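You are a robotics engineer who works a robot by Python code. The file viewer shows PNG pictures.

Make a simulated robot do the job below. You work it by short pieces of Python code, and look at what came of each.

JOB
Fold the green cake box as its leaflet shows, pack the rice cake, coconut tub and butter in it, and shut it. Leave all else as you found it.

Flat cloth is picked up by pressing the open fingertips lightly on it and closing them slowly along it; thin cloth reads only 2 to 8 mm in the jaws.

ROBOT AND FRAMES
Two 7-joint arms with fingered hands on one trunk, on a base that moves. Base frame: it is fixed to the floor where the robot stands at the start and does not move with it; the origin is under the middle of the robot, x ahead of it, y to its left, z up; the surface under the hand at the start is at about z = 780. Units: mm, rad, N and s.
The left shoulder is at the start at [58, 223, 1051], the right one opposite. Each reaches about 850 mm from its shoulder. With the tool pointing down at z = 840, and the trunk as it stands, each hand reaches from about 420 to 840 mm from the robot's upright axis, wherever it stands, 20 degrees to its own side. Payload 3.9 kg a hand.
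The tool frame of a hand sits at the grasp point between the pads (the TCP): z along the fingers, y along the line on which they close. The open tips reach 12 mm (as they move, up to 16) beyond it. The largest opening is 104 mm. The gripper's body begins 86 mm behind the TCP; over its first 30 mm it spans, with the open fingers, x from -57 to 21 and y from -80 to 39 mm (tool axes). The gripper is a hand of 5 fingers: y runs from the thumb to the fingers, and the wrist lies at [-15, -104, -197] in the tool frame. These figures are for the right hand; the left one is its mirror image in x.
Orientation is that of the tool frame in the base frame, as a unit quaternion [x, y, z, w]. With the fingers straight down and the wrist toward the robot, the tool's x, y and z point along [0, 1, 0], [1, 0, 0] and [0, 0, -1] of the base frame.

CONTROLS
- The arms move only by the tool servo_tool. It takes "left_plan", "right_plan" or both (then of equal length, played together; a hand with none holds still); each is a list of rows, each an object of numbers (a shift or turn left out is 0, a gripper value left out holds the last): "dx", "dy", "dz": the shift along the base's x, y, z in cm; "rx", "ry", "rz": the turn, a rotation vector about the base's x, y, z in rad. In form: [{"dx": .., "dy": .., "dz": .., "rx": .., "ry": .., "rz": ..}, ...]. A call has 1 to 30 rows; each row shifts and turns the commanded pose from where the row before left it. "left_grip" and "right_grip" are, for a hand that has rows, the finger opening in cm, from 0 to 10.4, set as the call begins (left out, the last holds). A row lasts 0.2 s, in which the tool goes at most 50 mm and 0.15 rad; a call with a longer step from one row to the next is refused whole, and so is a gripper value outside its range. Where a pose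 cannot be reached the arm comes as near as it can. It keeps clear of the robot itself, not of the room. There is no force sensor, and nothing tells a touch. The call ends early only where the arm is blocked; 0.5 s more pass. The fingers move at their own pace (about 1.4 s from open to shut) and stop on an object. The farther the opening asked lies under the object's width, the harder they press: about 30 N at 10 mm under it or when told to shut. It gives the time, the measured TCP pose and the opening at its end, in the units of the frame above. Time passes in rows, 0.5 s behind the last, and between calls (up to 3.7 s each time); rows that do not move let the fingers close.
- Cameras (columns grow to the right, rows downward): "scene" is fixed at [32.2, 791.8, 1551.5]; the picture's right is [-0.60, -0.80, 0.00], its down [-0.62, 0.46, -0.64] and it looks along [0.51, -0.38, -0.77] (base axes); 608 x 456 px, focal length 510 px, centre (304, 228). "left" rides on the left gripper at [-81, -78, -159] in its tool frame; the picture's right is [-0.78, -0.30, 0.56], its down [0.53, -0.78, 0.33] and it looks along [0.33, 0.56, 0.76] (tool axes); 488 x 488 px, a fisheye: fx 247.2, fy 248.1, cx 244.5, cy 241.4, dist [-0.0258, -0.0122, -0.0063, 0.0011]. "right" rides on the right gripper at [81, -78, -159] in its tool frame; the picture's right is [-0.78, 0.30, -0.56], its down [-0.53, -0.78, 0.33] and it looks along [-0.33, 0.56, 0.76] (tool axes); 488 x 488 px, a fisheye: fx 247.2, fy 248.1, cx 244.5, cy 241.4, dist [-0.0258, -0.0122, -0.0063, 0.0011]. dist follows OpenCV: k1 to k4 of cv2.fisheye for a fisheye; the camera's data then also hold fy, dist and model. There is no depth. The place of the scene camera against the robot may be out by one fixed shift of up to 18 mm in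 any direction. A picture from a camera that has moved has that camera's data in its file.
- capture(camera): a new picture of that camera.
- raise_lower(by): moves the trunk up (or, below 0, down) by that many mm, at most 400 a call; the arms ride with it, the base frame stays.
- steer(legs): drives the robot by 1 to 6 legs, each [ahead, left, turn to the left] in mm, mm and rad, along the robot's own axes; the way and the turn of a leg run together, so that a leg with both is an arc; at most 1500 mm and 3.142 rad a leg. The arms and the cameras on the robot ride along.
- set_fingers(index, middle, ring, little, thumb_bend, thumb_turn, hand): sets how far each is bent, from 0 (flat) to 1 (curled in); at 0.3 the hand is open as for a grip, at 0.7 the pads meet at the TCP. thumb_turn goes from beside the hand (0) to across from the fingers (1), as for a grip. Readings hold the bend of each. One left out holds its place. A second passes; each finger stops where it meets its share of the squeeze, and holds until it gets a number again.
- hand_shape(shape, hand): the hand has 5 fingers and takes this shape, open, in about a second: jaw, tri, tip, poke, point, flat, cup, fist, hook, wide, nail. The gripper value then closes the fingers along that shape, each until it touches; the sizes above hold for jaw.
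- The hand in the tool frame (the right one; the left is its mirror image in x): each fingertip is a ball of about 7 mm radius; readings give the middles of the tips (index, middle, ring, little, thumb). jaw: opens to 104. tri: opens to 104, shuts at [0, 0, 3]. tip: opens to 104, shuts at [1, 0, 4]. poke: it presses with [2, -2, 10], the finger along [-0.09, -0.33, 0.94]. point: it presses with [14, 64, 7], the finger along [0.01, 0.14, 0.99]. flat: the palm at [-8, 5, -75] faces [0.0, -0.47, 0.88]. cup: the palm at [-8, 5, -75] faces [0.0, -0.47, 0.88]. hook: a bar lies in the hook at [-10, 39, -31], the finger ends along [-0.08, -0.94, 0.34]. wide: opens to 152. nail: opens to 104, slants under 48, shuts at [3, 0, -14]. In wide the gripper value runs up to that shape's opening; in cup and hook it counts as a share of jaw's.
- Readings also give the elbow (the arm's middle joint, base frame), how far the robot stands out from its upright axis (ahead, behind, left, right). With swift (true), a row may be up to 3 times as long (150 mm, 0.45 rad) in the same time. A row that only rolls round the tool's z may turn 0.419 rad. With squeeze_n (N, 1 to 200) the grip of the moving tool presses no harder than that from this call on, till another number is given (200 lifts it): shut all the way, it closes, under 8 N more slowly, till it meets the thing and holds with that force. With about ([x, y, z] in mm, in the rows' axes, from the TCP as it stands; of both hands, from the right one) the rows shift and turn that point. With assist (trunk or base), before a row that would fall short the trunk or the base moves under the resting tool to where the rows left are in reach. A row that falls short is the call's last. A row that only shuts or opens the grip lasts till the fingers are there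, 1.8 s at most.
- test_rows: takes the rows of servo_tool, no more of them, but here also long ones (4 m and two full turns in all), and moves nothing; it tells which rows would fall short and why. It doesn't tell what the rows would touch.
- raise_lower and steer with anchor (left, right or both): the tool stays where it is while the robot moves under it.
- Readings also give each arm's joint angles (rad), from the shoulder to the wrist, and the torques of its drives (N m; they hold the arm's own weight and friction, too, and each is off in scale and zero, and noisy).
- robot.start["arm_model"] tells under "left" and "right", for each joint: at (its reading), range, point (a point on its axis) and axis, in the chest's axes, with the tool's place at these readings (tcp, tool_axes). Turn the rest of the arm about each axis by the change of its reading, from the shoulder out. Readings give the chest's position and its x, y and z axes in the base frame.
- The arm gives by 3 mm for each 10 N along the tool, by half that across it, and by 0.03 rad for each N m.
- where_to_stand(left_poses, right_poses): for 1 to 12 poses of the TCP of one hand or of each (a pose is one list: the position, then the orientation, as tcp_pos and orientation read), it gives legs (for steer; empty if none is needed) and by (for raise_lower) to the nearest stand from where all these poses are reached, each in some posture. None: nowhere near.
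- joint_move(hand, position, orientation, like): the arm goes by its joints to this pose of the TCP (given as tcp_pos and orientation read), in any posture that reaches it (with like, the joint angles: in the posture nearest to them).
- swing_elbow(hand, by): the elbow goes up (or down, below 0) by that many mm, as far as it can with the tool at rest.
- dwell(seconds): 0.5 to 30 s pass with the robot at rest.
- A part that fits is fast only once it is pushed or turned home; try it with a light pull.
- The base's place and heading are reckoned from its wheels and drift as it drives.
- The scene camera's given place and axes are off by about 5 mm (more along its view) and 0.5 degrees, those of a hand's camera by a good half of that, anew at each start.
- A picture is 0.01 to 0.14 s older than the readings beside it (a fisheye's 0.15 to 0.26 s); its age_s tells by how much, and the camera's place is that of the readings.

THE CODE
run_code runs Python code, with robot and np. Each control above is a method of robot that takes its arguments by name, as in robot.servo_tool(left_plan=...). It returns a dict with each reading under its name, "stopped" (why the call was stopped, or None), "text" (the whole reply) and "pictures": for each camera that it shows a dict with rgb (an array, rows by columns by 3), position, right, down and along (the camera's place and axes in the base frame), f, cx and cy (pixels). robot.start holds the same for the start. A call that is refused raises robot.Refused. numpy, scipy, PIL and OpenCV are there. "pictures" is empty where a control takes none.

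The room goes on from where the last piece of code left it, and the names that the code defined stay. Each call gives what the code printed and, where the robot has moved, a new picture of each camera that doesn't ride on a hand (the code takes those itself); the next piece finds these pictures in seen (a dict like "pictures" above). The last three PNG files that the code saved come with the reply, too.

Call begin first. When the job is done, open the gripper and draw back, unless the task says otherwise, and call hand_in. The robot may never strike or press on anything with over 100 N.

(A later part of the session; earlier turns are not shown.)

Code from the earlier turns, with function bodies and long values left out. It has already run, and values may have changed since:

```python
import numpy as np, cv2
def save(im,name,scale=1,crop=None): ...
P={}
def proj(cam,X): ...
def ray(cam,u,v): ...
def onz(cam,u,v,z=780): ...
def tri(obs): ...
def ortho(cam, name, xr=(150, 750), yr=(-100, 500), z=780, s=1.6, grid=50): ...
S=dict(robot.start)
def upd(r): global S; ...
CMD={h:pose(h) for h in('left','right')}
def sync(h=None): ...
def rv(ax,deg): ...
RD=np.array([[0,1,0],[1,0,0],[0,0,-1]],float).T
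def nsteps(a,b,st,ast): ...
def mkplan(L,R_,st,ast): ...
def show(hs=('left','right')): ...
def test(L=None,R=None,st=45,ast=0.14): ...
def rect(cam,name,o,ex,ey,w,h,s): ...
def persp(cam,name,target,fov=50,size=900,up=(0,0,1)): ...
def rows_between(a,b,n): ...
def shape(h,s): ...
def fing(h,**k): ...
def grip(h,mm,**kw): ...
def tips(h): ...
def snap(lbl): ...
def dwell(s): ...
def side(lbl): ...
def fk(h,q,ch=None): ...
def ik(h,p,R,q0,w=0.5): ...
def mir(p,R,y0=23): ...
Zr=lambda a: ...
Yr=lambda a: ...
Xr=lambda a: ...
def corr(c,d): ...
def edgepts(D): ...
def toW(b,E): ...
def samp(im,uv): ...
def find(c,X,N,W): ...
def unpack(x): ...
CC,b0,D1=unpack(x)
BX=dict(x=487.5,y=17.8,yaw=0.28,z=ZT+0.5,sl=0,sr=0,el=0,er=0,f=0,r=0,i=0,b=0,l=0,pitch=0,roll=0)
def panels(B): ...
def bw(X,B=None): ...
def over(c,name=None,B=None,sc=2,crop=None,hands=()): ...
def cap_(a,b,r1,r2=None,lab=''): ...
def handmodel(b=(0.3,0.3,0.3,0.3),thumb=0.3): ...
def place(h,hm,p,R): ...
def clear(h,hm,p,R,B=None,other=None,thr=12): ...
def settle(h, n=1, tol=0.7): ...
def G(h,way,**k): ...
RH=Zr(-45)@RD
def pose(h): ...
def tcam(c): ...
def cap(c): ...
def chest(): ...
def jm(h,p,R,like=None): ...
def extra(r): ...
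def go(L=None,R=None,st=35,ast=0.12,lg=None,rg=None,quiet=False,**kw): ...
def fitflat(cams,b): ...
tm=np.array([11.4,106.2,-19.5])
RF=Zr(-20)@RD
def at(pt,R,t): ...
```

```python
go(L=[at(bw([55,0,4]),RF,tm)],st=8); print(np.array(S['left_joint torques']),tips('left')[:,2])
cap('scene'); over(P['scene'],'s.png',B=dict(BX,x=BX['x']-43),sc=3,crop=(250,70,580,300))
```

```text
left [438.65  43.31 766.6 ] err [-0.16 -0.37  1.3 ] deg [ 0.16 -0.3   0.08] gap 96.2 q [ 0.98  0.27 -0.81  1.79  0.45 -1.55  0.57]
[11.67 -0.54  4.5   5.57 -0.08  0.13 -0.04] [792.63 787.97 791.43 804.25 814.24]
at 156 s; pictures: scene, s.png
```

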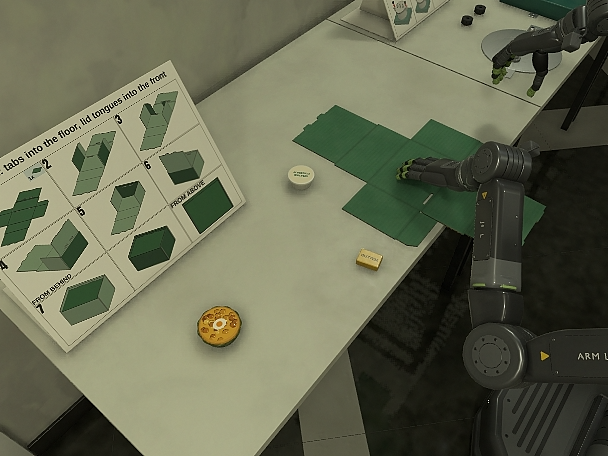

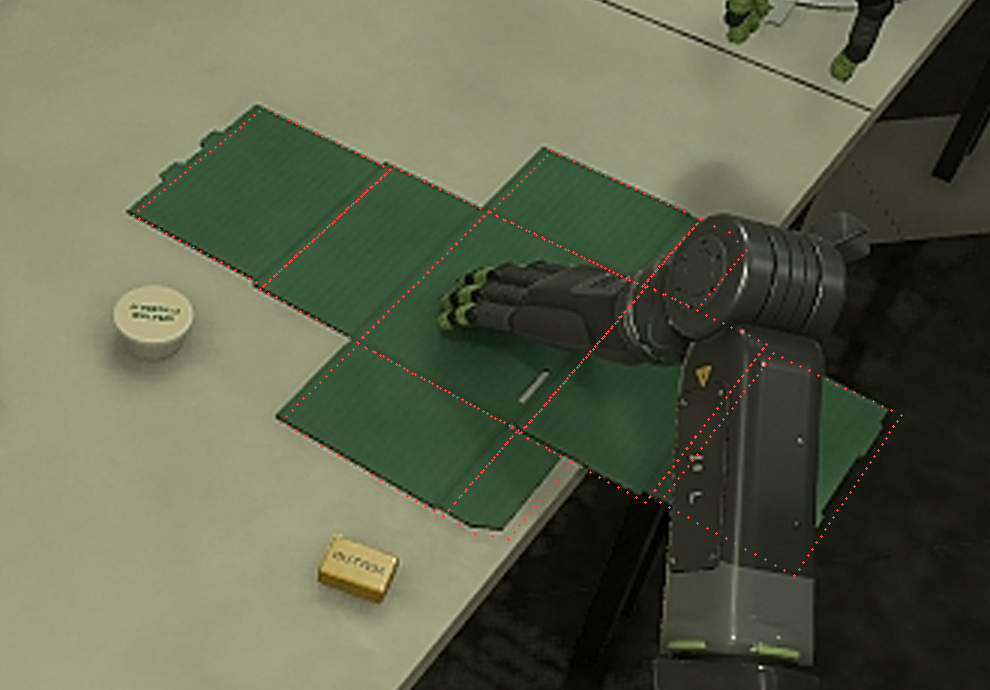

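```python
go(L=[at(bw([-7,0,4]),RF,tm)],st=8); print(np.array(S['left_joint torques']),tips('left')[:,2])
cap('scene'); cap('left'); cap('right')
b=fitflat([P['scene'],P['left'],P['right']],b0-[100,0,0,0])
def setB(b): 
    o=np.array([b[0],b[1],0])+Zr(b[2])@np.array([487.5-b0[0],0,0]); BX.update(x=o[0],y=o[1],yaw=b[2]); print(BX)
setB(b)
over(P['scene'],'s.png',sc=3,crop=(250,70,600,320)); over(P['right'],'r.png')
```

```text
left [379.3   43.29 765.5 ] err [ 2.49 -0.09  0.2 ] deg [-0.03 -0.67  0.  ] gap 96.2 q [ 0.89  0.3  -0.84  2.02  0.39 -1.66  0.66]
[ 8.56 -0.1   2.96  4.89  0.07 -0.32  0.  ] [792.23 786.53 790.99 803.63 813.59]
[74, 55, 58] 0.4338231238758649 [-80.23  -1.04  -0.22   0.  ]
{'x': np.float64(407.26665883691794), 'y': np.float64(16.74266970130505), 'yaw': np.float64(0.06604150148148256), 'z': 780.8, 'sl': 0, 'sr': 0, 'el': 0, 'er': 0, 'f': 0, 'r': 0, 'i': 0, 'b': 0, 'l': 0, 'pitch': 0, 'roll': 0}
at 158 s; pictures: scene, s.png, r.png
```

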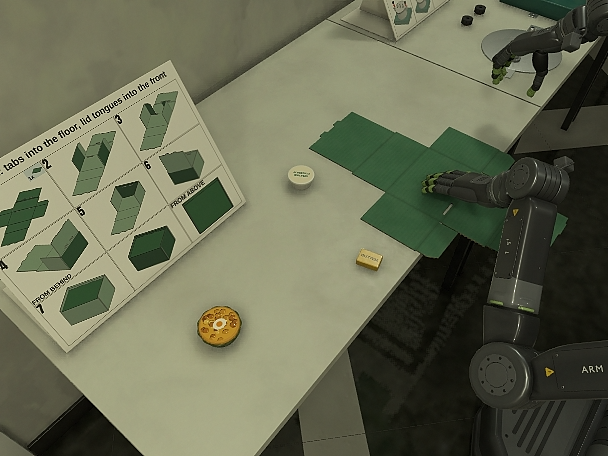

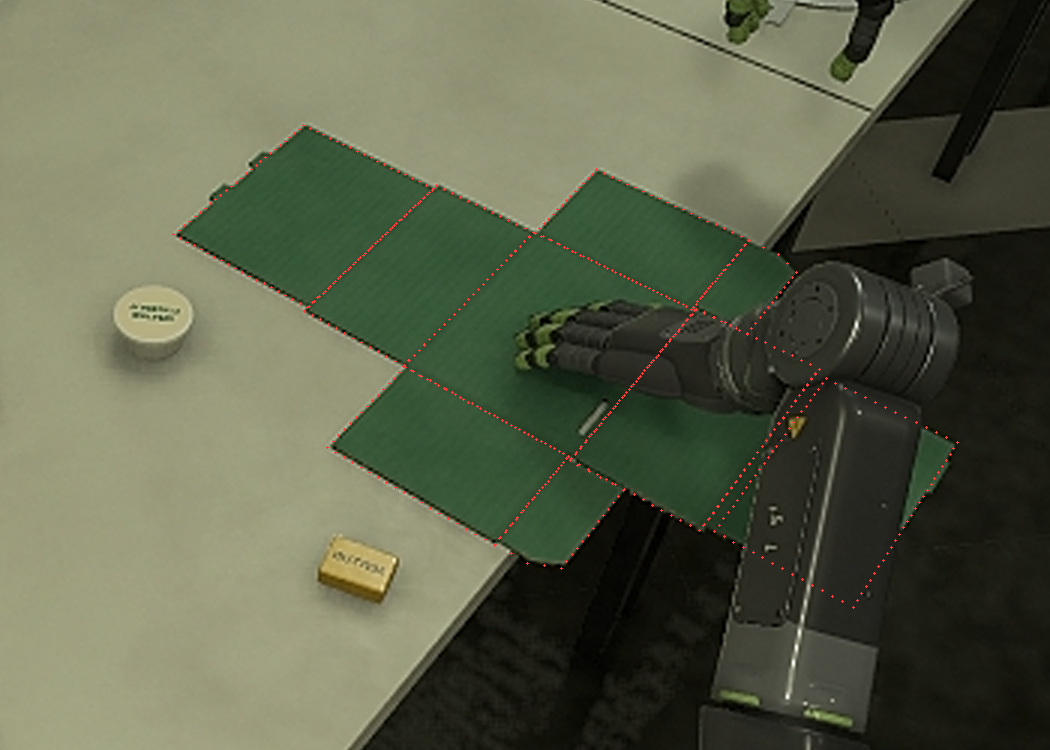

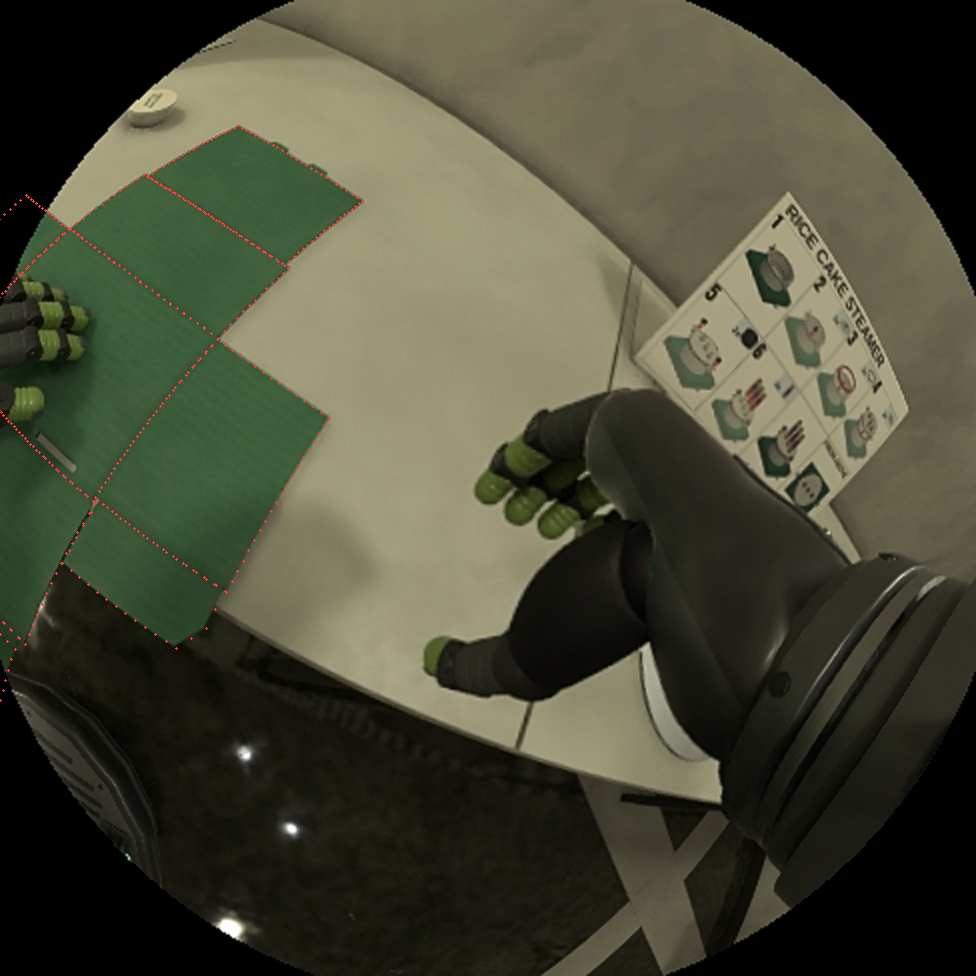

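```python
p,R=CMD['left']
go(L=[(p+[0,0,20],R)],quiet=True)
RF2=Zr(-20)@Yr(-5)@RD
go(L=[at(bw([100,0,22]),RF2,tm),at(bw([100,0,5]),RF2,tm)],st=10); print(np.array(S['left_joint torques']),tips('left')[:,2])
go(L=[at(bw([78,0,5]),RF2,tm)],st=5); print(np.array(S['left_joint torques']),tips('left')[:,2])
cap('scene'); cap('left'); cap('right')
b=fitflat([P['scene'],P['left'],P['right']],b-[15,0,0,0]); setB(b)
over(P['scene'],'s.png',sc=3,crop=(250,70,600,320))
```

```text
left [404.98  43.82 757.  ] err [-0.56  2.07 -0.12] deg [ 0.15 -0.16 -0.16] gap 96.2 q [ 0.88  0.33 -0.85  1.96  0.35 -1.52  0.65]
[10.2  -0.07  4.17  5.39 -0.29  0.33  0.03] [791.11 788.24 789.98 800.86 809.29]
left [383.79  41.04 758.  ] err [ 0.24 -0.68  0.88] deg [-0.05 -0.53 -0.09] gap 96.2 q [ 0.85  0.34 -0.86  2.04  0.32 -1.56  0.68]
[ 9.01 -0.13  3.45  5.37  0.02  0.03 -0.04] [792.8  789.33 791.62 802.31 810.71]
[70, 53, 56] 0.44170714629227836 [-97.75  -0.94  -0.35   0.  ]
{'x': np.float64(389.75100446233216), 'y': np.float64(16.877680958486582), 'yaw': np.float64(-0.06447697954928522), 'z': 780.8, 'sl': 0, 'sr': 0, 'el': 0, 'er': 0, 'f': 0, 'r': 0, 'i': 0, 'b': 0, 'l': 0, 'pitch': 0, 'roll': 0}
at 162 s; pictures: scene, s.png
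```

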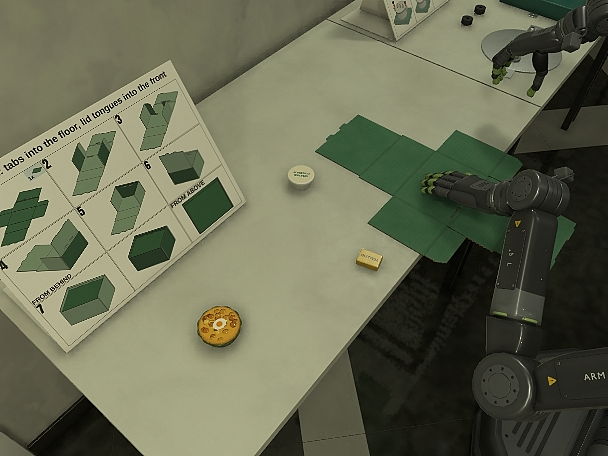

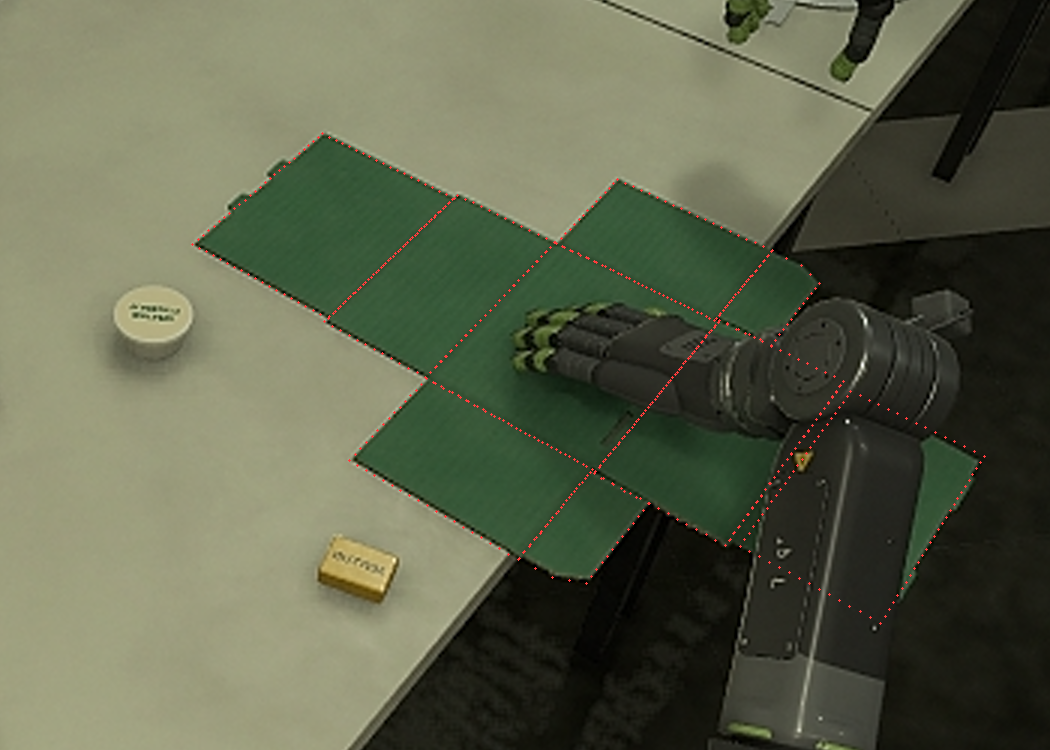

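```python
p,R=CMD['left']; go(L=[(p+[0,0,70],R)],quiet=True)
shape('left','jaw'); grip('left',56)
shape('right','point'); dwell(1.5); fing('right',index=0); dwell(1); print(S['right_fingertips'],S['right_bend'])
HP=handmodel((0,1,1,1),'tuck'); HJ=handmodel((.48,)*4,.48)
TI={'right':np.array([11,100,-28.]),'left':np.array([-11,100,-28.])}
def fR(yaw,pitch,roll=0): return Zr(yaw)@Yr(pitch)@Xr(roll)@Yr(-33)@RD
def wallpose(h,th,rho=72,B=None,X=None):
    s=-1 if h=='right' else 1; a=np.radians(th)
    X=np.interp(th,[12,35,90,130],[-14,15,35,50]) if X is None else X
    pt=[X,s*(86.5+rho*np.cos(a)+8*np.sin(a)),rho*np.sin(a)-8*np.cos(a)]
    R=fR(-s*np.interp(th,[0,40,90,130],[30,35,45,50]),np.interp(th,[0,15,50,90,130],[0,0,15,28,45]))
    return at(bw(pt,B),R,TI[h])
RH=Zr(-50)@RD; pH=bw([68,44,9]); oth=place('left',HJ,pH,RH)
for th in(-15,0,10,20,30,45,60,75,90,105,120,135,150):
    print(th,clear('right',HP,*wallpose('right',th),B=dict(BX,sr=max(th,0)),other=oth),clear('left',HJ,pH,RH,B=dict(BX,sr=max(th,0)),thr=10).keys()-{'floor:index_tip','floor:middle_tip','floor:ring_tip','floor:thumb_tip','table:index_tip','table:middle_tip','table:ring_tip','table:thumb_tip'})
p,R=wallpose('right',-18); pre=(p+[-40,-30,0],R)
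test(R=[(pre[0]+[0,0,130],R),pre]+[wallpose('right',t) for t in(-18,0,20,45,70,90,120,140)])
```

```text
[[11.9, 96.1, -23.8], [-10.3, -7.1, -57.4], [-24.4, -9.6, -63.4], [-37.2, -10.6, -66.9], [17.7, 31.1, -27.0]] [0.0, 1.0, 1.0, 1.0, 0.98, 0.87]
-15 {} {'sl:thumb_tip'}
0 {'er:index': -5, 'er:index_tip': -4, 'sr:index_tip': 11} {'sl:thumb_tip'}
10 {'er:index': -3, 'er:index_tip': -2, 'sr:index_tip': 11} {'sl:thumb_tip'}
20 {'er:index': -2, 'er:index_tip': -1, 'sr:index_tip': 3} {'sl:thumb_tip'}
30 {'er:index': -1, 'sr:index_tip': 0, 'er:index_tip': 0, 'sr:index': 2} {'sl:thumb_tip'}
45 {'sr:index_tip': 0, 'sr:index': 1, 'er:index': 1, 'er:index_tip': 2} {'sl:thumb_tip'}
60 {'sr:index_tip': 0, 'sr:index': 3, 'er:index': 6, 'er:index_tip': 7} {'sl:thumb_tip'}
75 {'sr:index_tip': 0, 'sr:index': 6} {'sl:thumb_tip'}
90 {'sr:index_tip': 0, 'sr:index': 8} {'sl:thumb_tip'}
105 {'sr:index_tip': 0, 'sr:index': 11} {'sl:thumb_tip'}
120 {'sr:index_tip': 0} {'sl:thumb_tip'}
135 {'sr:index_tip': 0} {'sl:thumb_tip'}
150 {'sr:index_tip': 0} {'sr:index', 'sl:thumb_tip'}
every row is in reach
right fingertips at the last pose, as now bent (base frame): [[428.0, 83.0, 830.0], [406.0, -11.0, 884.0], [418.0, -18.0, 890.0], [430.0, -23.0, 894.0], [395.0, 29.0, 846.0]]
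at 171 s; pictures: scene
```

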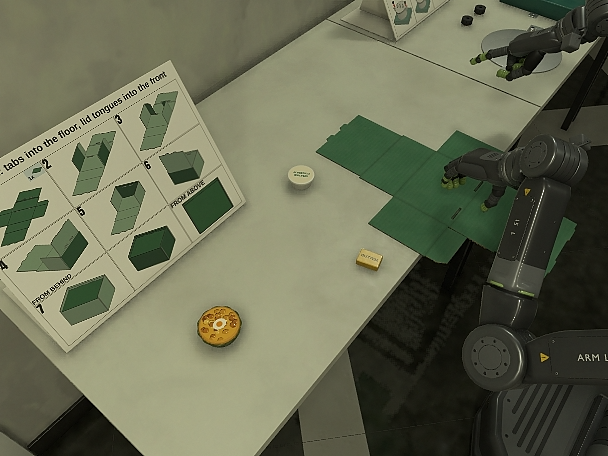

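```python
pH=bw([68,36,10])
go(L=[(pH+[0,0,25],RH)]); go(L=[(pH,RH)],st=8); print(np.array(S['left_joint torques']))
p,R=wallpose('right',-16); pre=(p+[-45,-30,-5],R)
go(R=[(pre[0]+[0,0,140],R)])
go(R=[pre,(p,R)],st=25)
print(tips('right'))
cap('scene'); cap('right'); cap('left')
over(P['right'],'r.png'); over(P['left'],'l.png')
```

```text
left [456.24  51.93 813.5 ] err [-1.55 -0.87 -2.3 ] deg [-0.05  0.22 -0.02] gap 55.5 q [ 1.12  0.31 -0.72  1.64  0.91 -1.47 -0.01]
left [459.13  52.35 794.8 ] err [ 1.33 -0.45  4.  ] deg [-0.2  -0.16  0.18] gap 55.8 q [ 1.08  0.32 -0.72  1.62  0.89 -1.43 -0.03]
[10.47  0.02  2.43  3.01  0.01 -0.14 -0.13]
['right hand out of reach, approached as far as the arm can: row 7 (row 7: joint 4 at its end (1 is at the shoulder); short by 20.0 mm and 0.07 rad)']
FAR OFF
right [ 291.01 -212.69  819.4 ] err [14.36 -2.24  9.08] deg [-1.01  3.16 -2.62] gap 50.7 q [-0.41  1.18  0.28  2.51  0.6  -0.54  0.56]
right [ 328.23 -183.08  672.6 ] err [ 6.58 -2.63 -2.72] deg [ 0.31 -0.09  0.08] gap 50.7 q [-0.09  0.89 -0.32  2.1   0.38 -0.25  0.32]
[[ 380.69 -139.28  745.22]
 [ 301.12 -210.88  716.68]
 [ 303.54 -225.79  720.27]
 [ 307.58 -238.26  722.6 ]
 [ 329.15 -162.27  712.3 ]]
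at 179 s; pictures: scene, r.png, l.png
```

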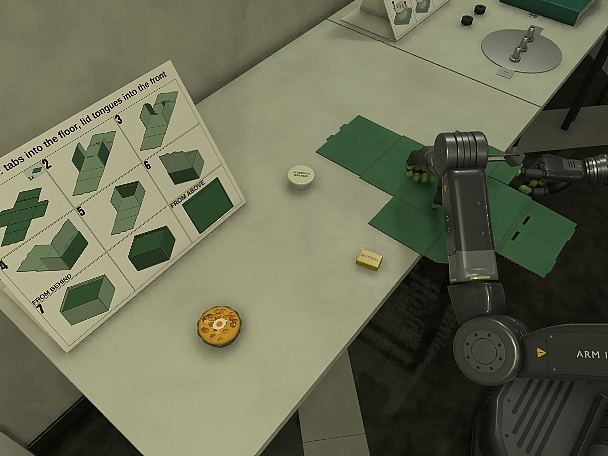

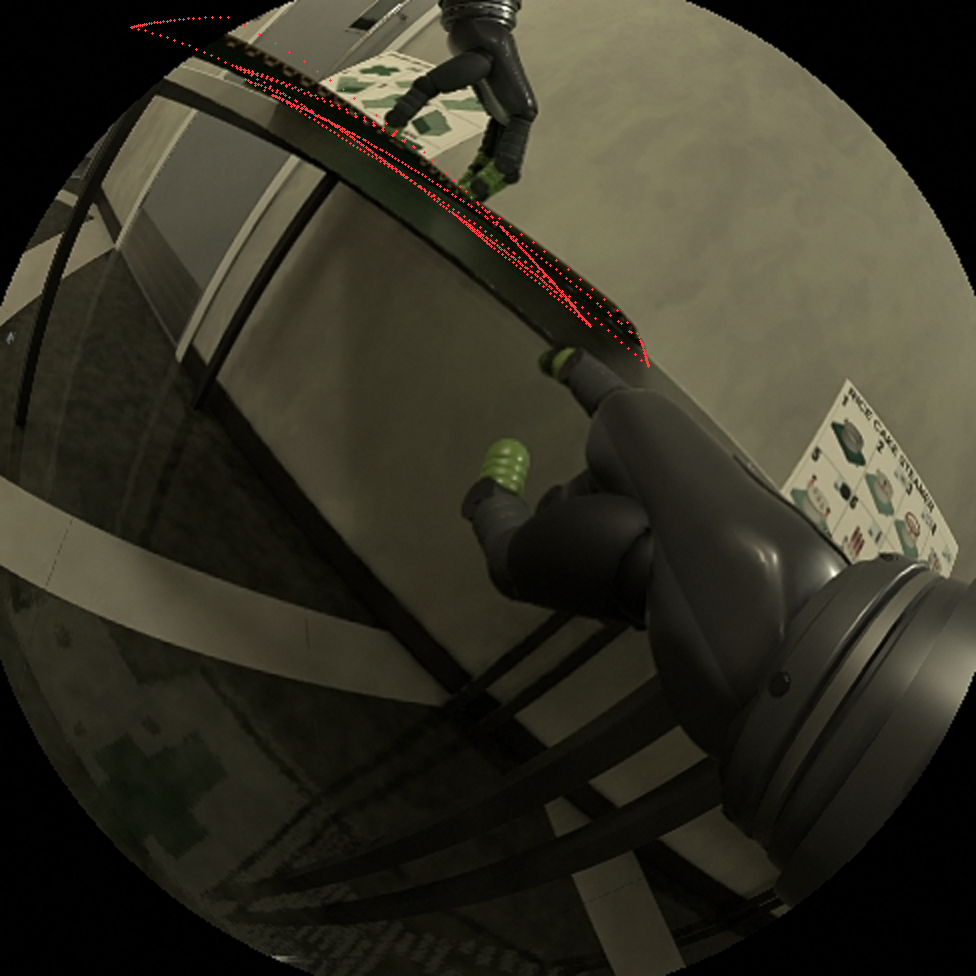

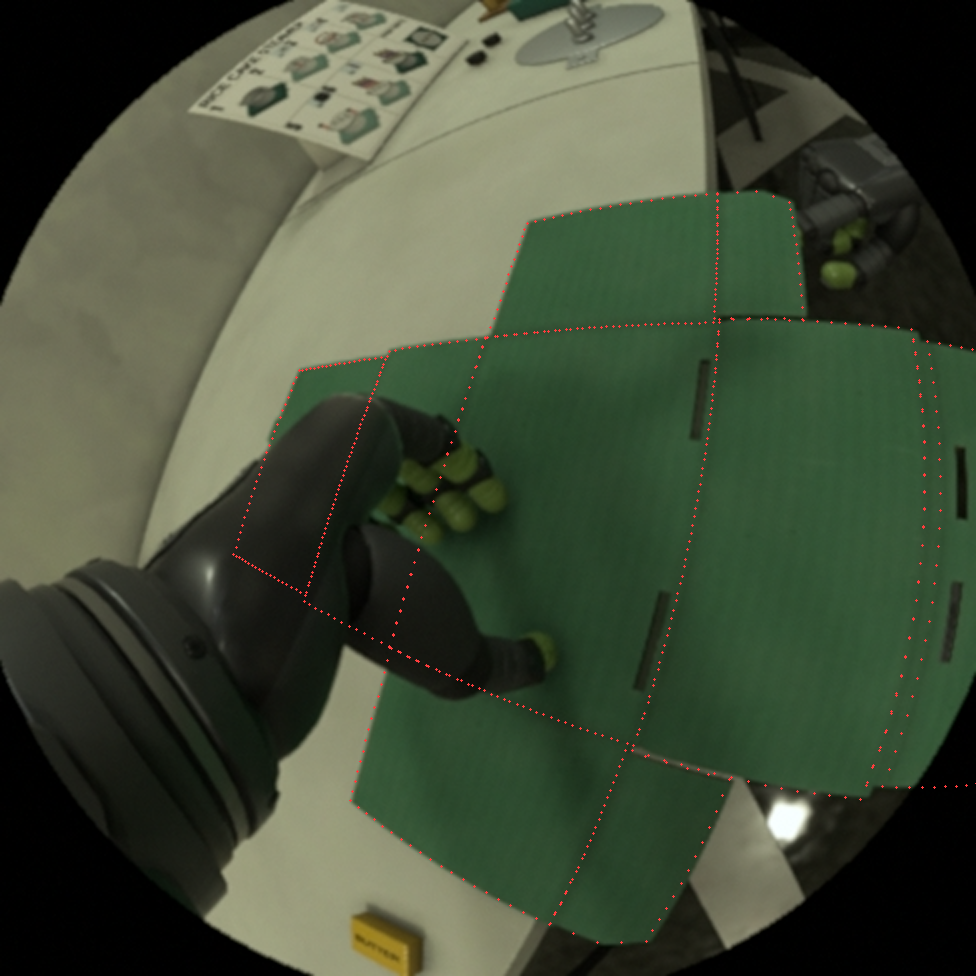

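```python
class Fail(Exception): pass
def GO(h,way,**k):
    if not G(h,way,**k): raise Fail('move failed')
sync('right')
GO('right',[wallpose('right',-16,X=-17)])
GO('right',[wallpose('right',t) for t in(-5,5,12,20,28,35,45)],st=10,ast=0.06)
print(np.array(S['left_joint torques']),np.array(S['right_joint torques']),S['right_fingertips'][0])
cap('scene'); cap('right'); cap('left')
B=dict(BX,sr=45)
over(P['right'],'r.png',B); over(P['left'],'l.png',B)
```

```text
right [ 317.99 -180.33  676.9 ] err [-0.66  0.11  1.58] deg [ 0.31 -0.09  0.08] gap 50.7 q [-0.13  0.88 -0.29  2.14  0.36 -0.26  0.32]
right [ 345.89 -182.09  762.5 ] err [-0.65  2.53 -2.83] deg [-0.18 -0.01 -0.1 ] gap 47.8 q [ 0.4   1.15 -0.5   2.25  0.84 -0.66  0.3 ]
[ 9.51  0.81  2.77  3.32 -0.24 -0.09 -0.19] [11.98  6.03  5.29  5.54  0.    1.45  0.15] [13.0, 93.8, -20.5]
at 183 s; pictures: scene, r.png, l.png
```

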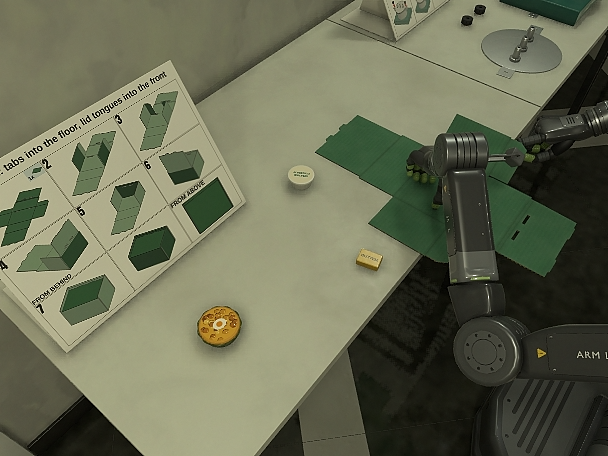

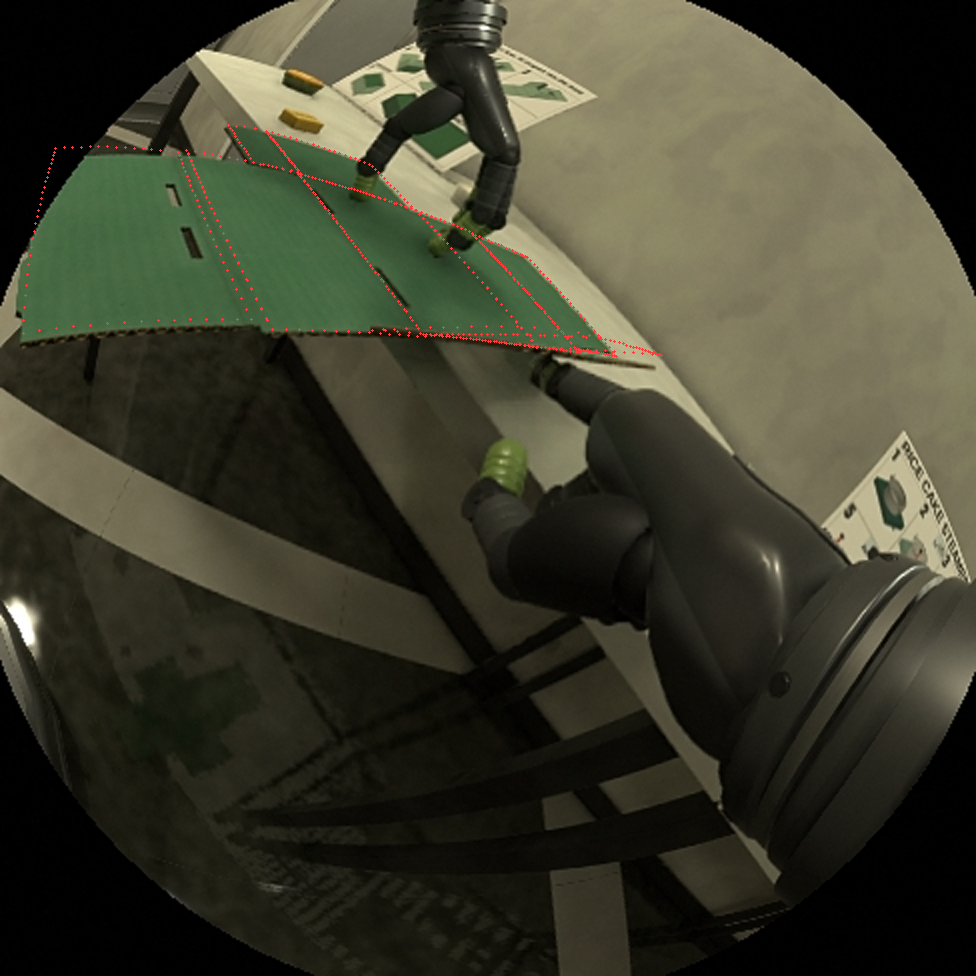

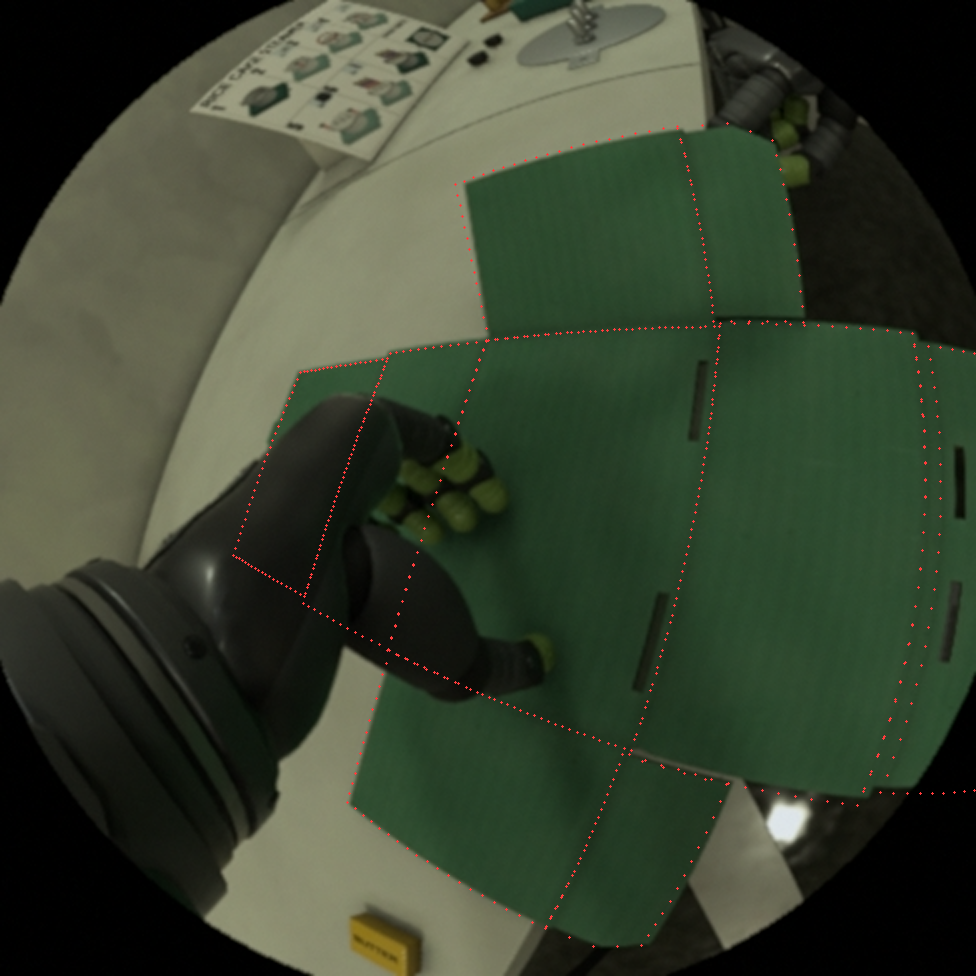

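```python
def masks(c):
    a=cv2.resize(c['rgb'].astype(np.uint8),None,fx=2,fy=2,interpolation=cv2.INTER_CUBIC).astype(float); r,g,b=a[...,0],a[...,1],a[...,2]
    green=(g>1.22*r)&(g>22)&(b>0.72*r)&(g-r>9)
    green=cv2.morphologyEx(green.astype(np.uint8),cv2.MORPH_OPEN,np.ones((3,3)))>0
    bright=(r>88)&(g<1.15*r)&(b>0.62*r)
    return green,bright
def sil(c,B,shp):
    m=np.zeros(shp,np.uint8)
    for n,p in panels(B).items():
        Pp=p['P']; pts=np.concatenate([np.linspace(Pp[i],Pp[(i+1)%len(Pp)],10,endpoint=False) for i in range(len(Pp))])
        u=np.clip((proj(c,pts)+.5)*2-.5,-3000,3000)
        cv2.fillPoly(m,[np.round(u*16).astype(np.int32)],1,shift=4)
    return m>0
def fitB(cams,keys,B=None,steps=(4,2,1,0.5,0.25),verbose=True):
    B=dict(B or BX); M=[]
    for c in cams:
        g,br=masks(c); near=cv2.dilate(sil(c,B,g.shape).astype(np.uint8),np.ones((91,91)))>0; M.append((g&near,br))
    def cost(B):
        t=0
        for c,(g,br) in zip(cams,M):
            m=sil(c,B,g.shape); t+=np.count_nonzero(m&br)+np.count_nonzero(g&~m)
        return t
    best=cost(B); c0=best
    for st in steps:
        for it in range(12):
            imp=False
            for k in keys:
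                for sg in(1,-1):
                    B2=dict(B); B2[k]+=sg*st*(0.4 if k in('yaw','pitch','roll') else 1); c2=cost(B2)
                    if c2<best: B,best,imp=B2,c2,True; break
            if not imp: break
    if verbose: print('fit',c0,best,{k:round(float(B[k]),1) for k in keys})
    return B
def look(keys=None,B=None,cams=('scene','left','right'),keep=True,showc=('left','right')):
    cs=[cap(c) for c in cams]; B=dict(BX,**(B or {}))
    if keys: B=fitB(cs,keys,B)
    if keep: BX.update(B)
    for c in showc:
        if c=='scene': over(P[c],'s.png',B,sc=3,crop=(250,20,608,320))
        else: over(P[c],c[0]+'.png',B)
    return B
GO('right',[wallpose('right',t) for t in(55,65,75,85,95)],st=10,ast=0.06)
print(np.array(S['left_joint torques']),np.array(S['right_joint torques']),S['right_fingertips'][0])
look(['sr','f','x','y','yaw'],dict(sr=93,f=-2),showc=())
GO('right',[wallpose('right',t) for t in(80,65,50,40)],st=10,ast=0.06)
look(['sr','er'],dict(sr=65))
```

```text
right [ 364.5  -147.76  820.  ] err [-1.03  1.67 -0.24] deg [ 0.25 -0.2   0.18] gap 51.4 q [ 0.96  0.91 -0.68  2.11  1.18 -1.28  0.12]
[10.44 -0.35  2.2   2.97 -0.03 -0.15 -0.2 ] [16.73  3.69  5.03  3.99 -0.03  0.96  0.09] [7.5, 95.9, -24.6]
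fit 15811 6190 {'sr': 99.8, 'f': 0.0, 'x': 388.3, 'y': 17.6, 'yaw': -0.1}
right [ 342.28 -184.19  756.8 ] err [-1.84  0.99 -0.32] deg [-0.27  0.01 -0.01] gap 50.5 q [ 0.34  1.17 -0.49  2.25  0.75 -0.58  0.36]
fit 10534 10331 {'sr': 67.0, 'er': -2.2}
at 191 s; pictures: scene, l.png, r.png
```

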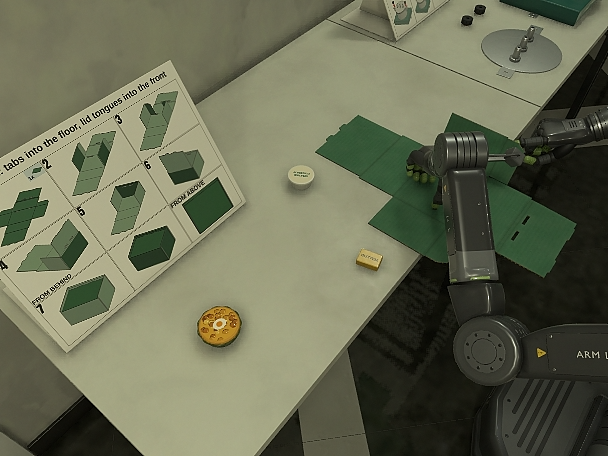

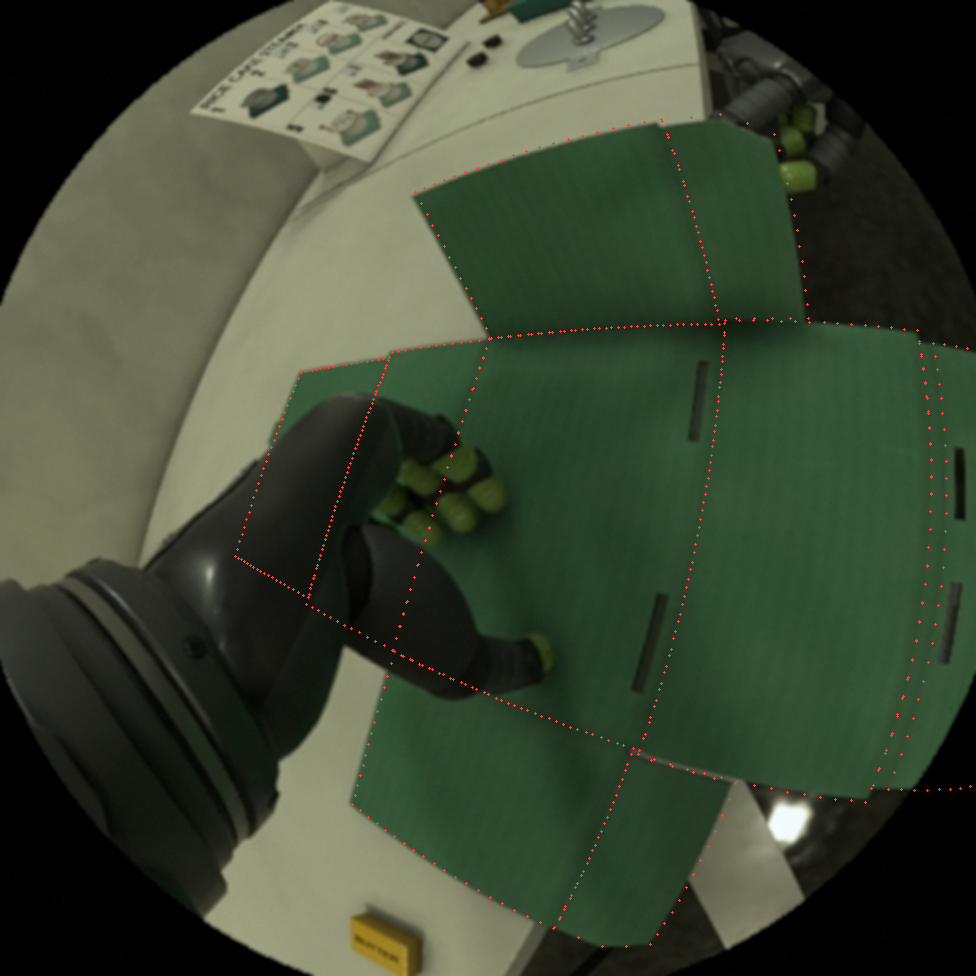

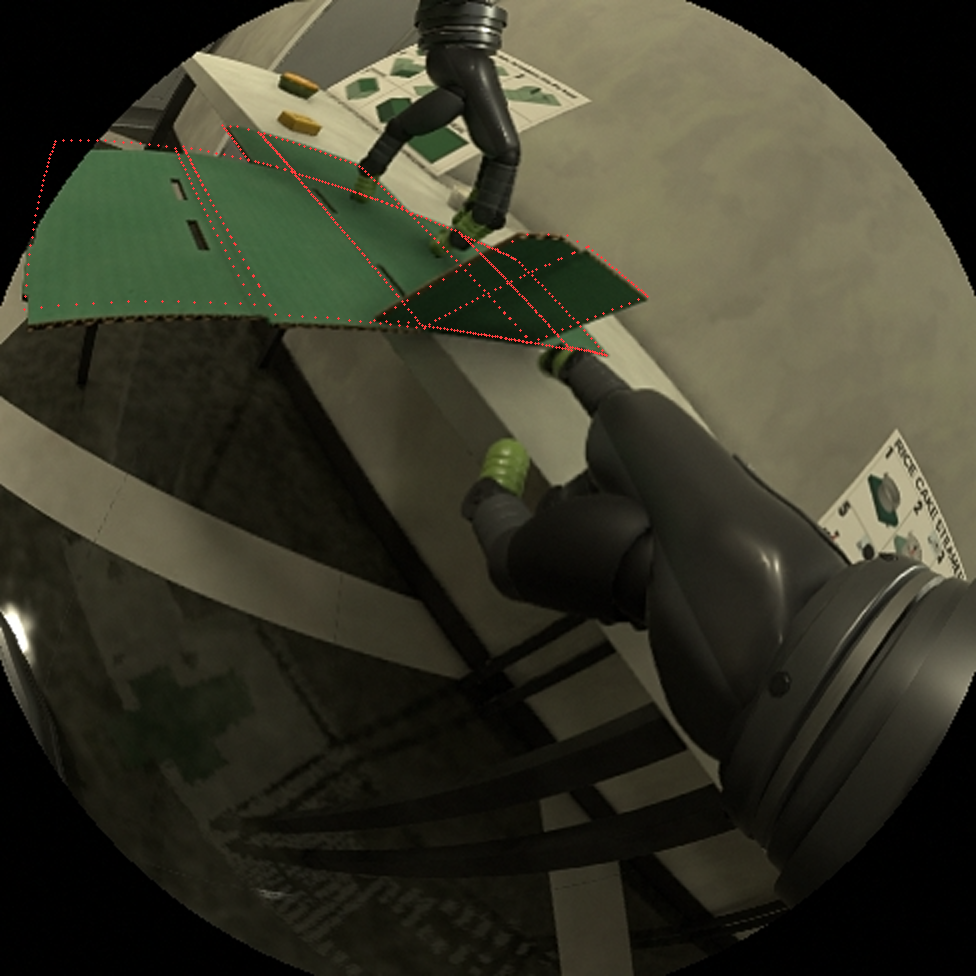

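```python
dwell(5); look(['sr'],showc=())
GO('right',[wallpose('right',t) for t in(55,70,85,95,105,116)],st=10,ast=0.06)
print(np.array(S['right_joint torques']),S['right_fingertips'][0])
look(['sr','x','y','yaw'],dict(sr=120),showc=())
GO('right',[wallpose('right',t) for t in(100,85,70,60)],st=10,ast=0.06)
look(['sr'],dict(sr=88))
```

```text
fit 7946 7698 {'sr': 69.0}
right [ 372.31 -126.62  832.9 ] err [-0.64  1.64  1.18] deg [ 0.03 -0.23  0.01] gap 51.1 q [ 1.15  0.76 -0.79  2.    1.21 -1.49  0.14]
[20.18  2.1   4.74  4.15  0.28  0.91  0.12] [12.5, 95.8, -23.8]
fit 4335 4127 {'sr': 119.2, 'x': 387.5, 'y': 17.6, 'yaw': -0.1}
right [ 349.95 -173.62  785.7 ] err [ 1.19  3.13 -0.92] deg [-0.    0.14 -0.18] gap 53.3 q [ 0.62  1.12 -0.58  2.23  1.01 -0.86  0.22]
fit 14781 5783 {'sr': 79.2}
at 202 s; pictures: scene, l.png, r.png
```

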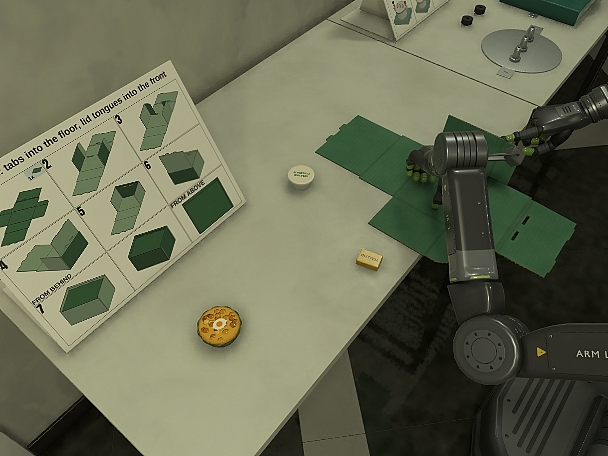

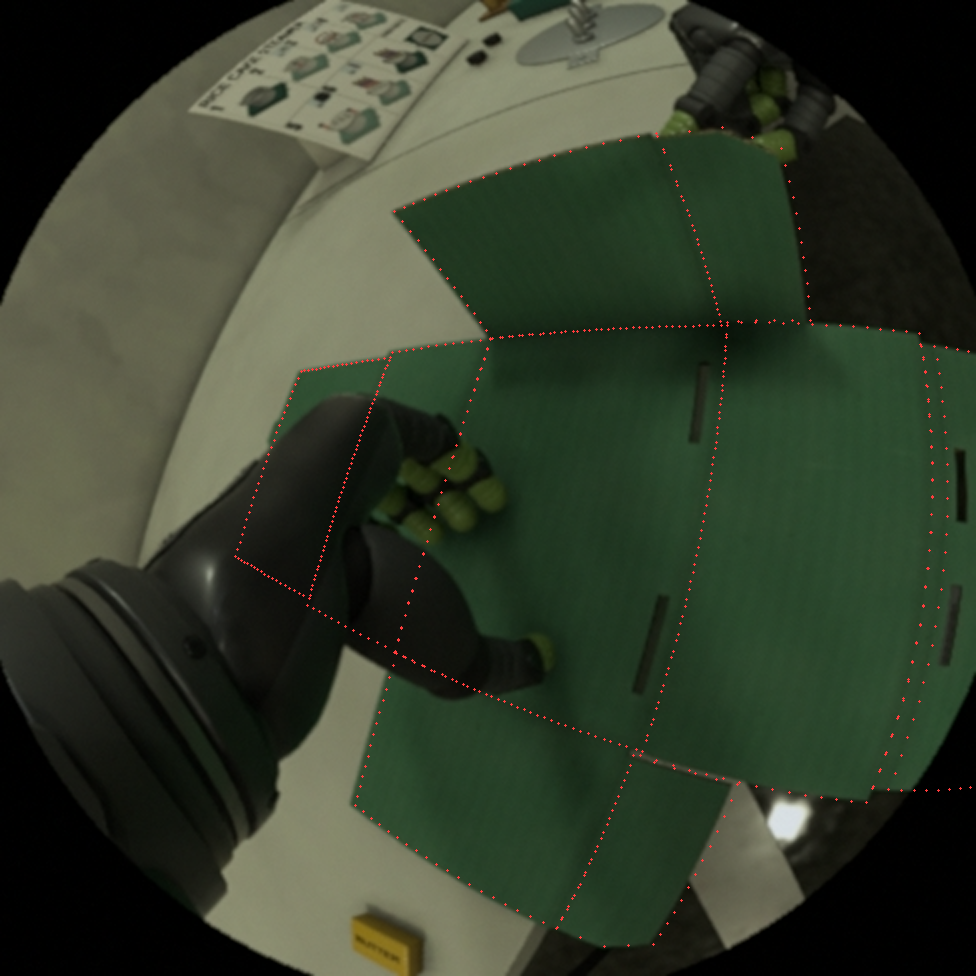

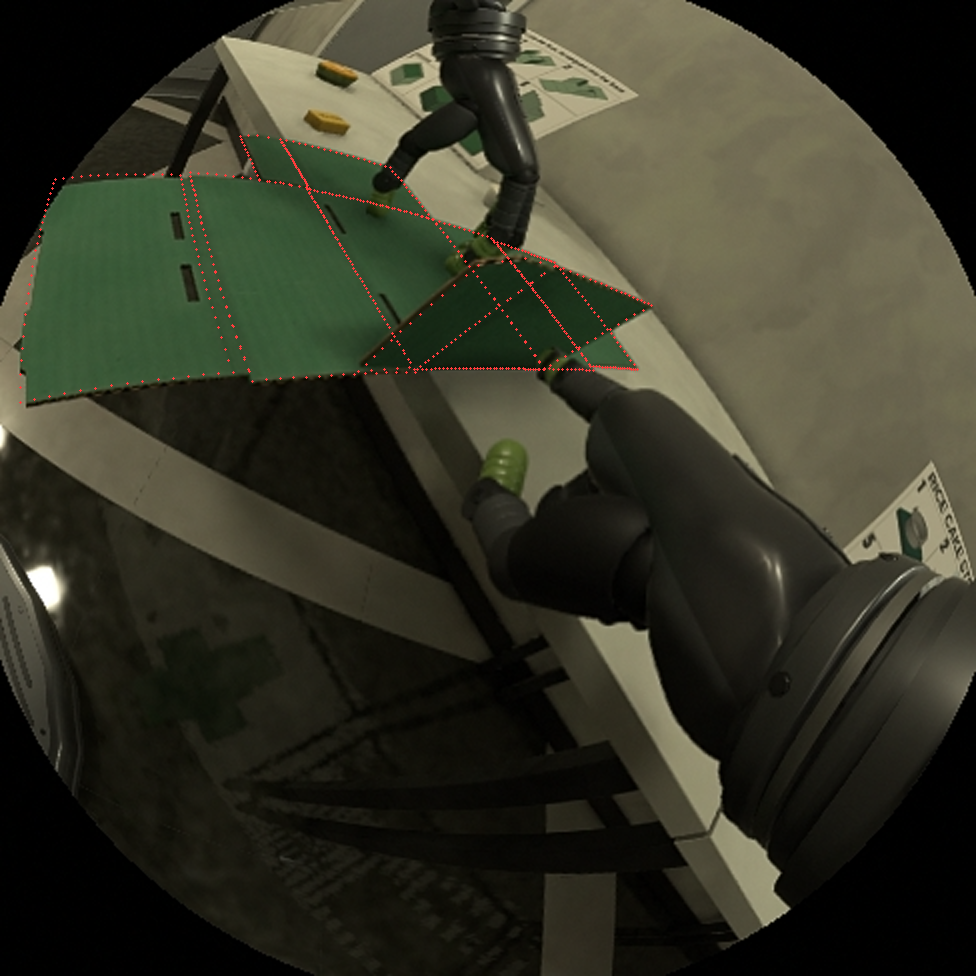

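```python
GO('right',[wallpose('right',t) for t in(75,90,105,118,130)],st=10,ast=0.06)
print(np.array(S['right_joint torques']),S['right_fingertips'][0])
look(['sr','x','y','yaw'],dict(sr=133),showc=())
GO('right',[wallpose('right',t) for t in(115,100,85,70)],st=10,ast=0.06)
look(['sr'],dict(sr=88),showc=('left',))
```

```text
right [ 376.7  -113.08  834.5 ] err [-2.56  2.16 -0.  ] deg [ 0.26 -0.21 -0.07] gap 55.5 q [ 1.24  0.66 -0.85  1.91  1.21 -1.61  0.13]
[19.98  1.51  4.58  3.96  0.05  0.47  0.14] [11.0, 101.2, -29.3]
fit 3971 3628 {'sr': 135.5, 'x': 388.8, 'y': 17.6, 'yaw': 0.1}
right [ 354.18 -169.42  797.4 ] err [-0.05  0.46 -0.95] deg [ 0.05 -0.02  0.1 ] gap 50.9 q [ 0.72  1.07 -0.59  2.21  1.09 -0.98  0.17]
fit 5623 5378 {'sr': 89.0}
at 206 s; pictures: scene, l.png
```

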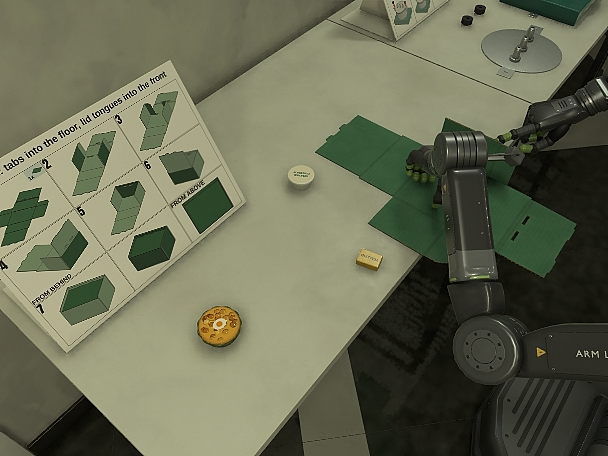

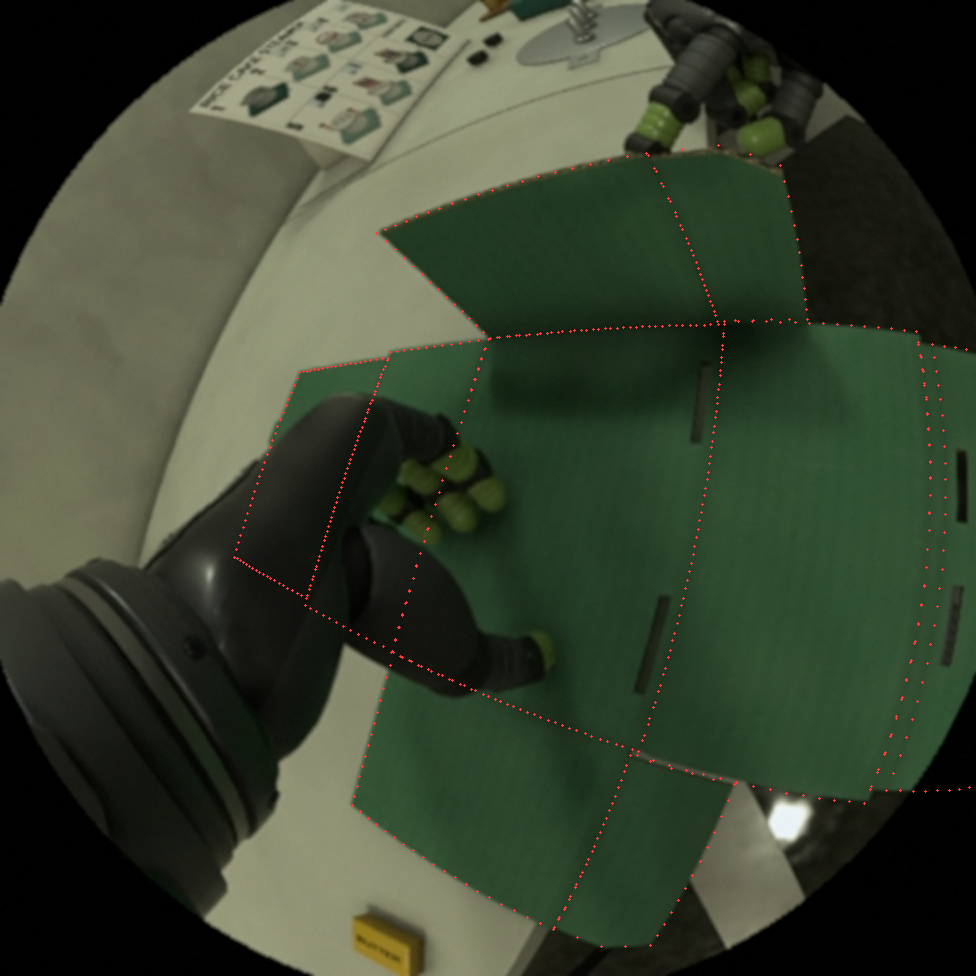

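```python
BX['er']=0
def nf(d,skip=('floor:','table:')):
    return {k:v for k,v in d.items() if not(k.startswith(skip) and k.endswith('_tip'))}
HJ40=handmodel((.55,)*4,.55)
res=[]
Bt=dict(BX,sl=137)
lp=place('left',HP,*wallpose('left',132))
for yaw in(0,15,30,45,60):
  for Y in(-40,-30,-20,-10):
    for X in (60,75):
      p=bw([X,Y,14]);R=Zr(yaw)@RD
      d=nf(clear('right',HJ40,p,R,B=Bt,other=lp,thr=40)); d={k:v for k,v in d.items() if k[:2] in('sr','sl','er','el','ot')}
      res.append((min(d.values()) if d else 40,yaw,X,Y,list(d.items())[:3]))
for r in sorted(res,key=lambda t:-t[0])[:8]: print(r)
```

```text
(13, 30, 60, -30, [('sl:index', 13), ('sr:palm', 15), ('sr:little', 20)])
(13, 30, 75, -30, [('sl:index', 13), ('sr:palm', 15), ('sr:little', 20)])
(11, 15, 60, -20, [('sl:index', 11), ('sr:palm', 18), ('sr:little', 19)])
(11, 15, 75, -20, [('sl:index', 11), ('sr:palm', 18), ('sr:little', 19)])
(9, 45, 60, -40, [('sr:thumb', 9), ('sr:palm', 12), ('sr:thumb_tip', 14)])
(9, 45, 75, -40, [('sr:thumb', 9), ('sr:palm', 12), ('sr:thumb_tip', 14)])
(8, 15, 60, -30, [('sr:palm', 8), ('sr:little', 9), ('sr:little_tip', 13)])
(8, 15, 75, -30, [('sr:palm', 8), ('sr:little', 9), ('sr:little_tip', 13)])
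at 206 s; pictures: none, as the robot has not moved
```

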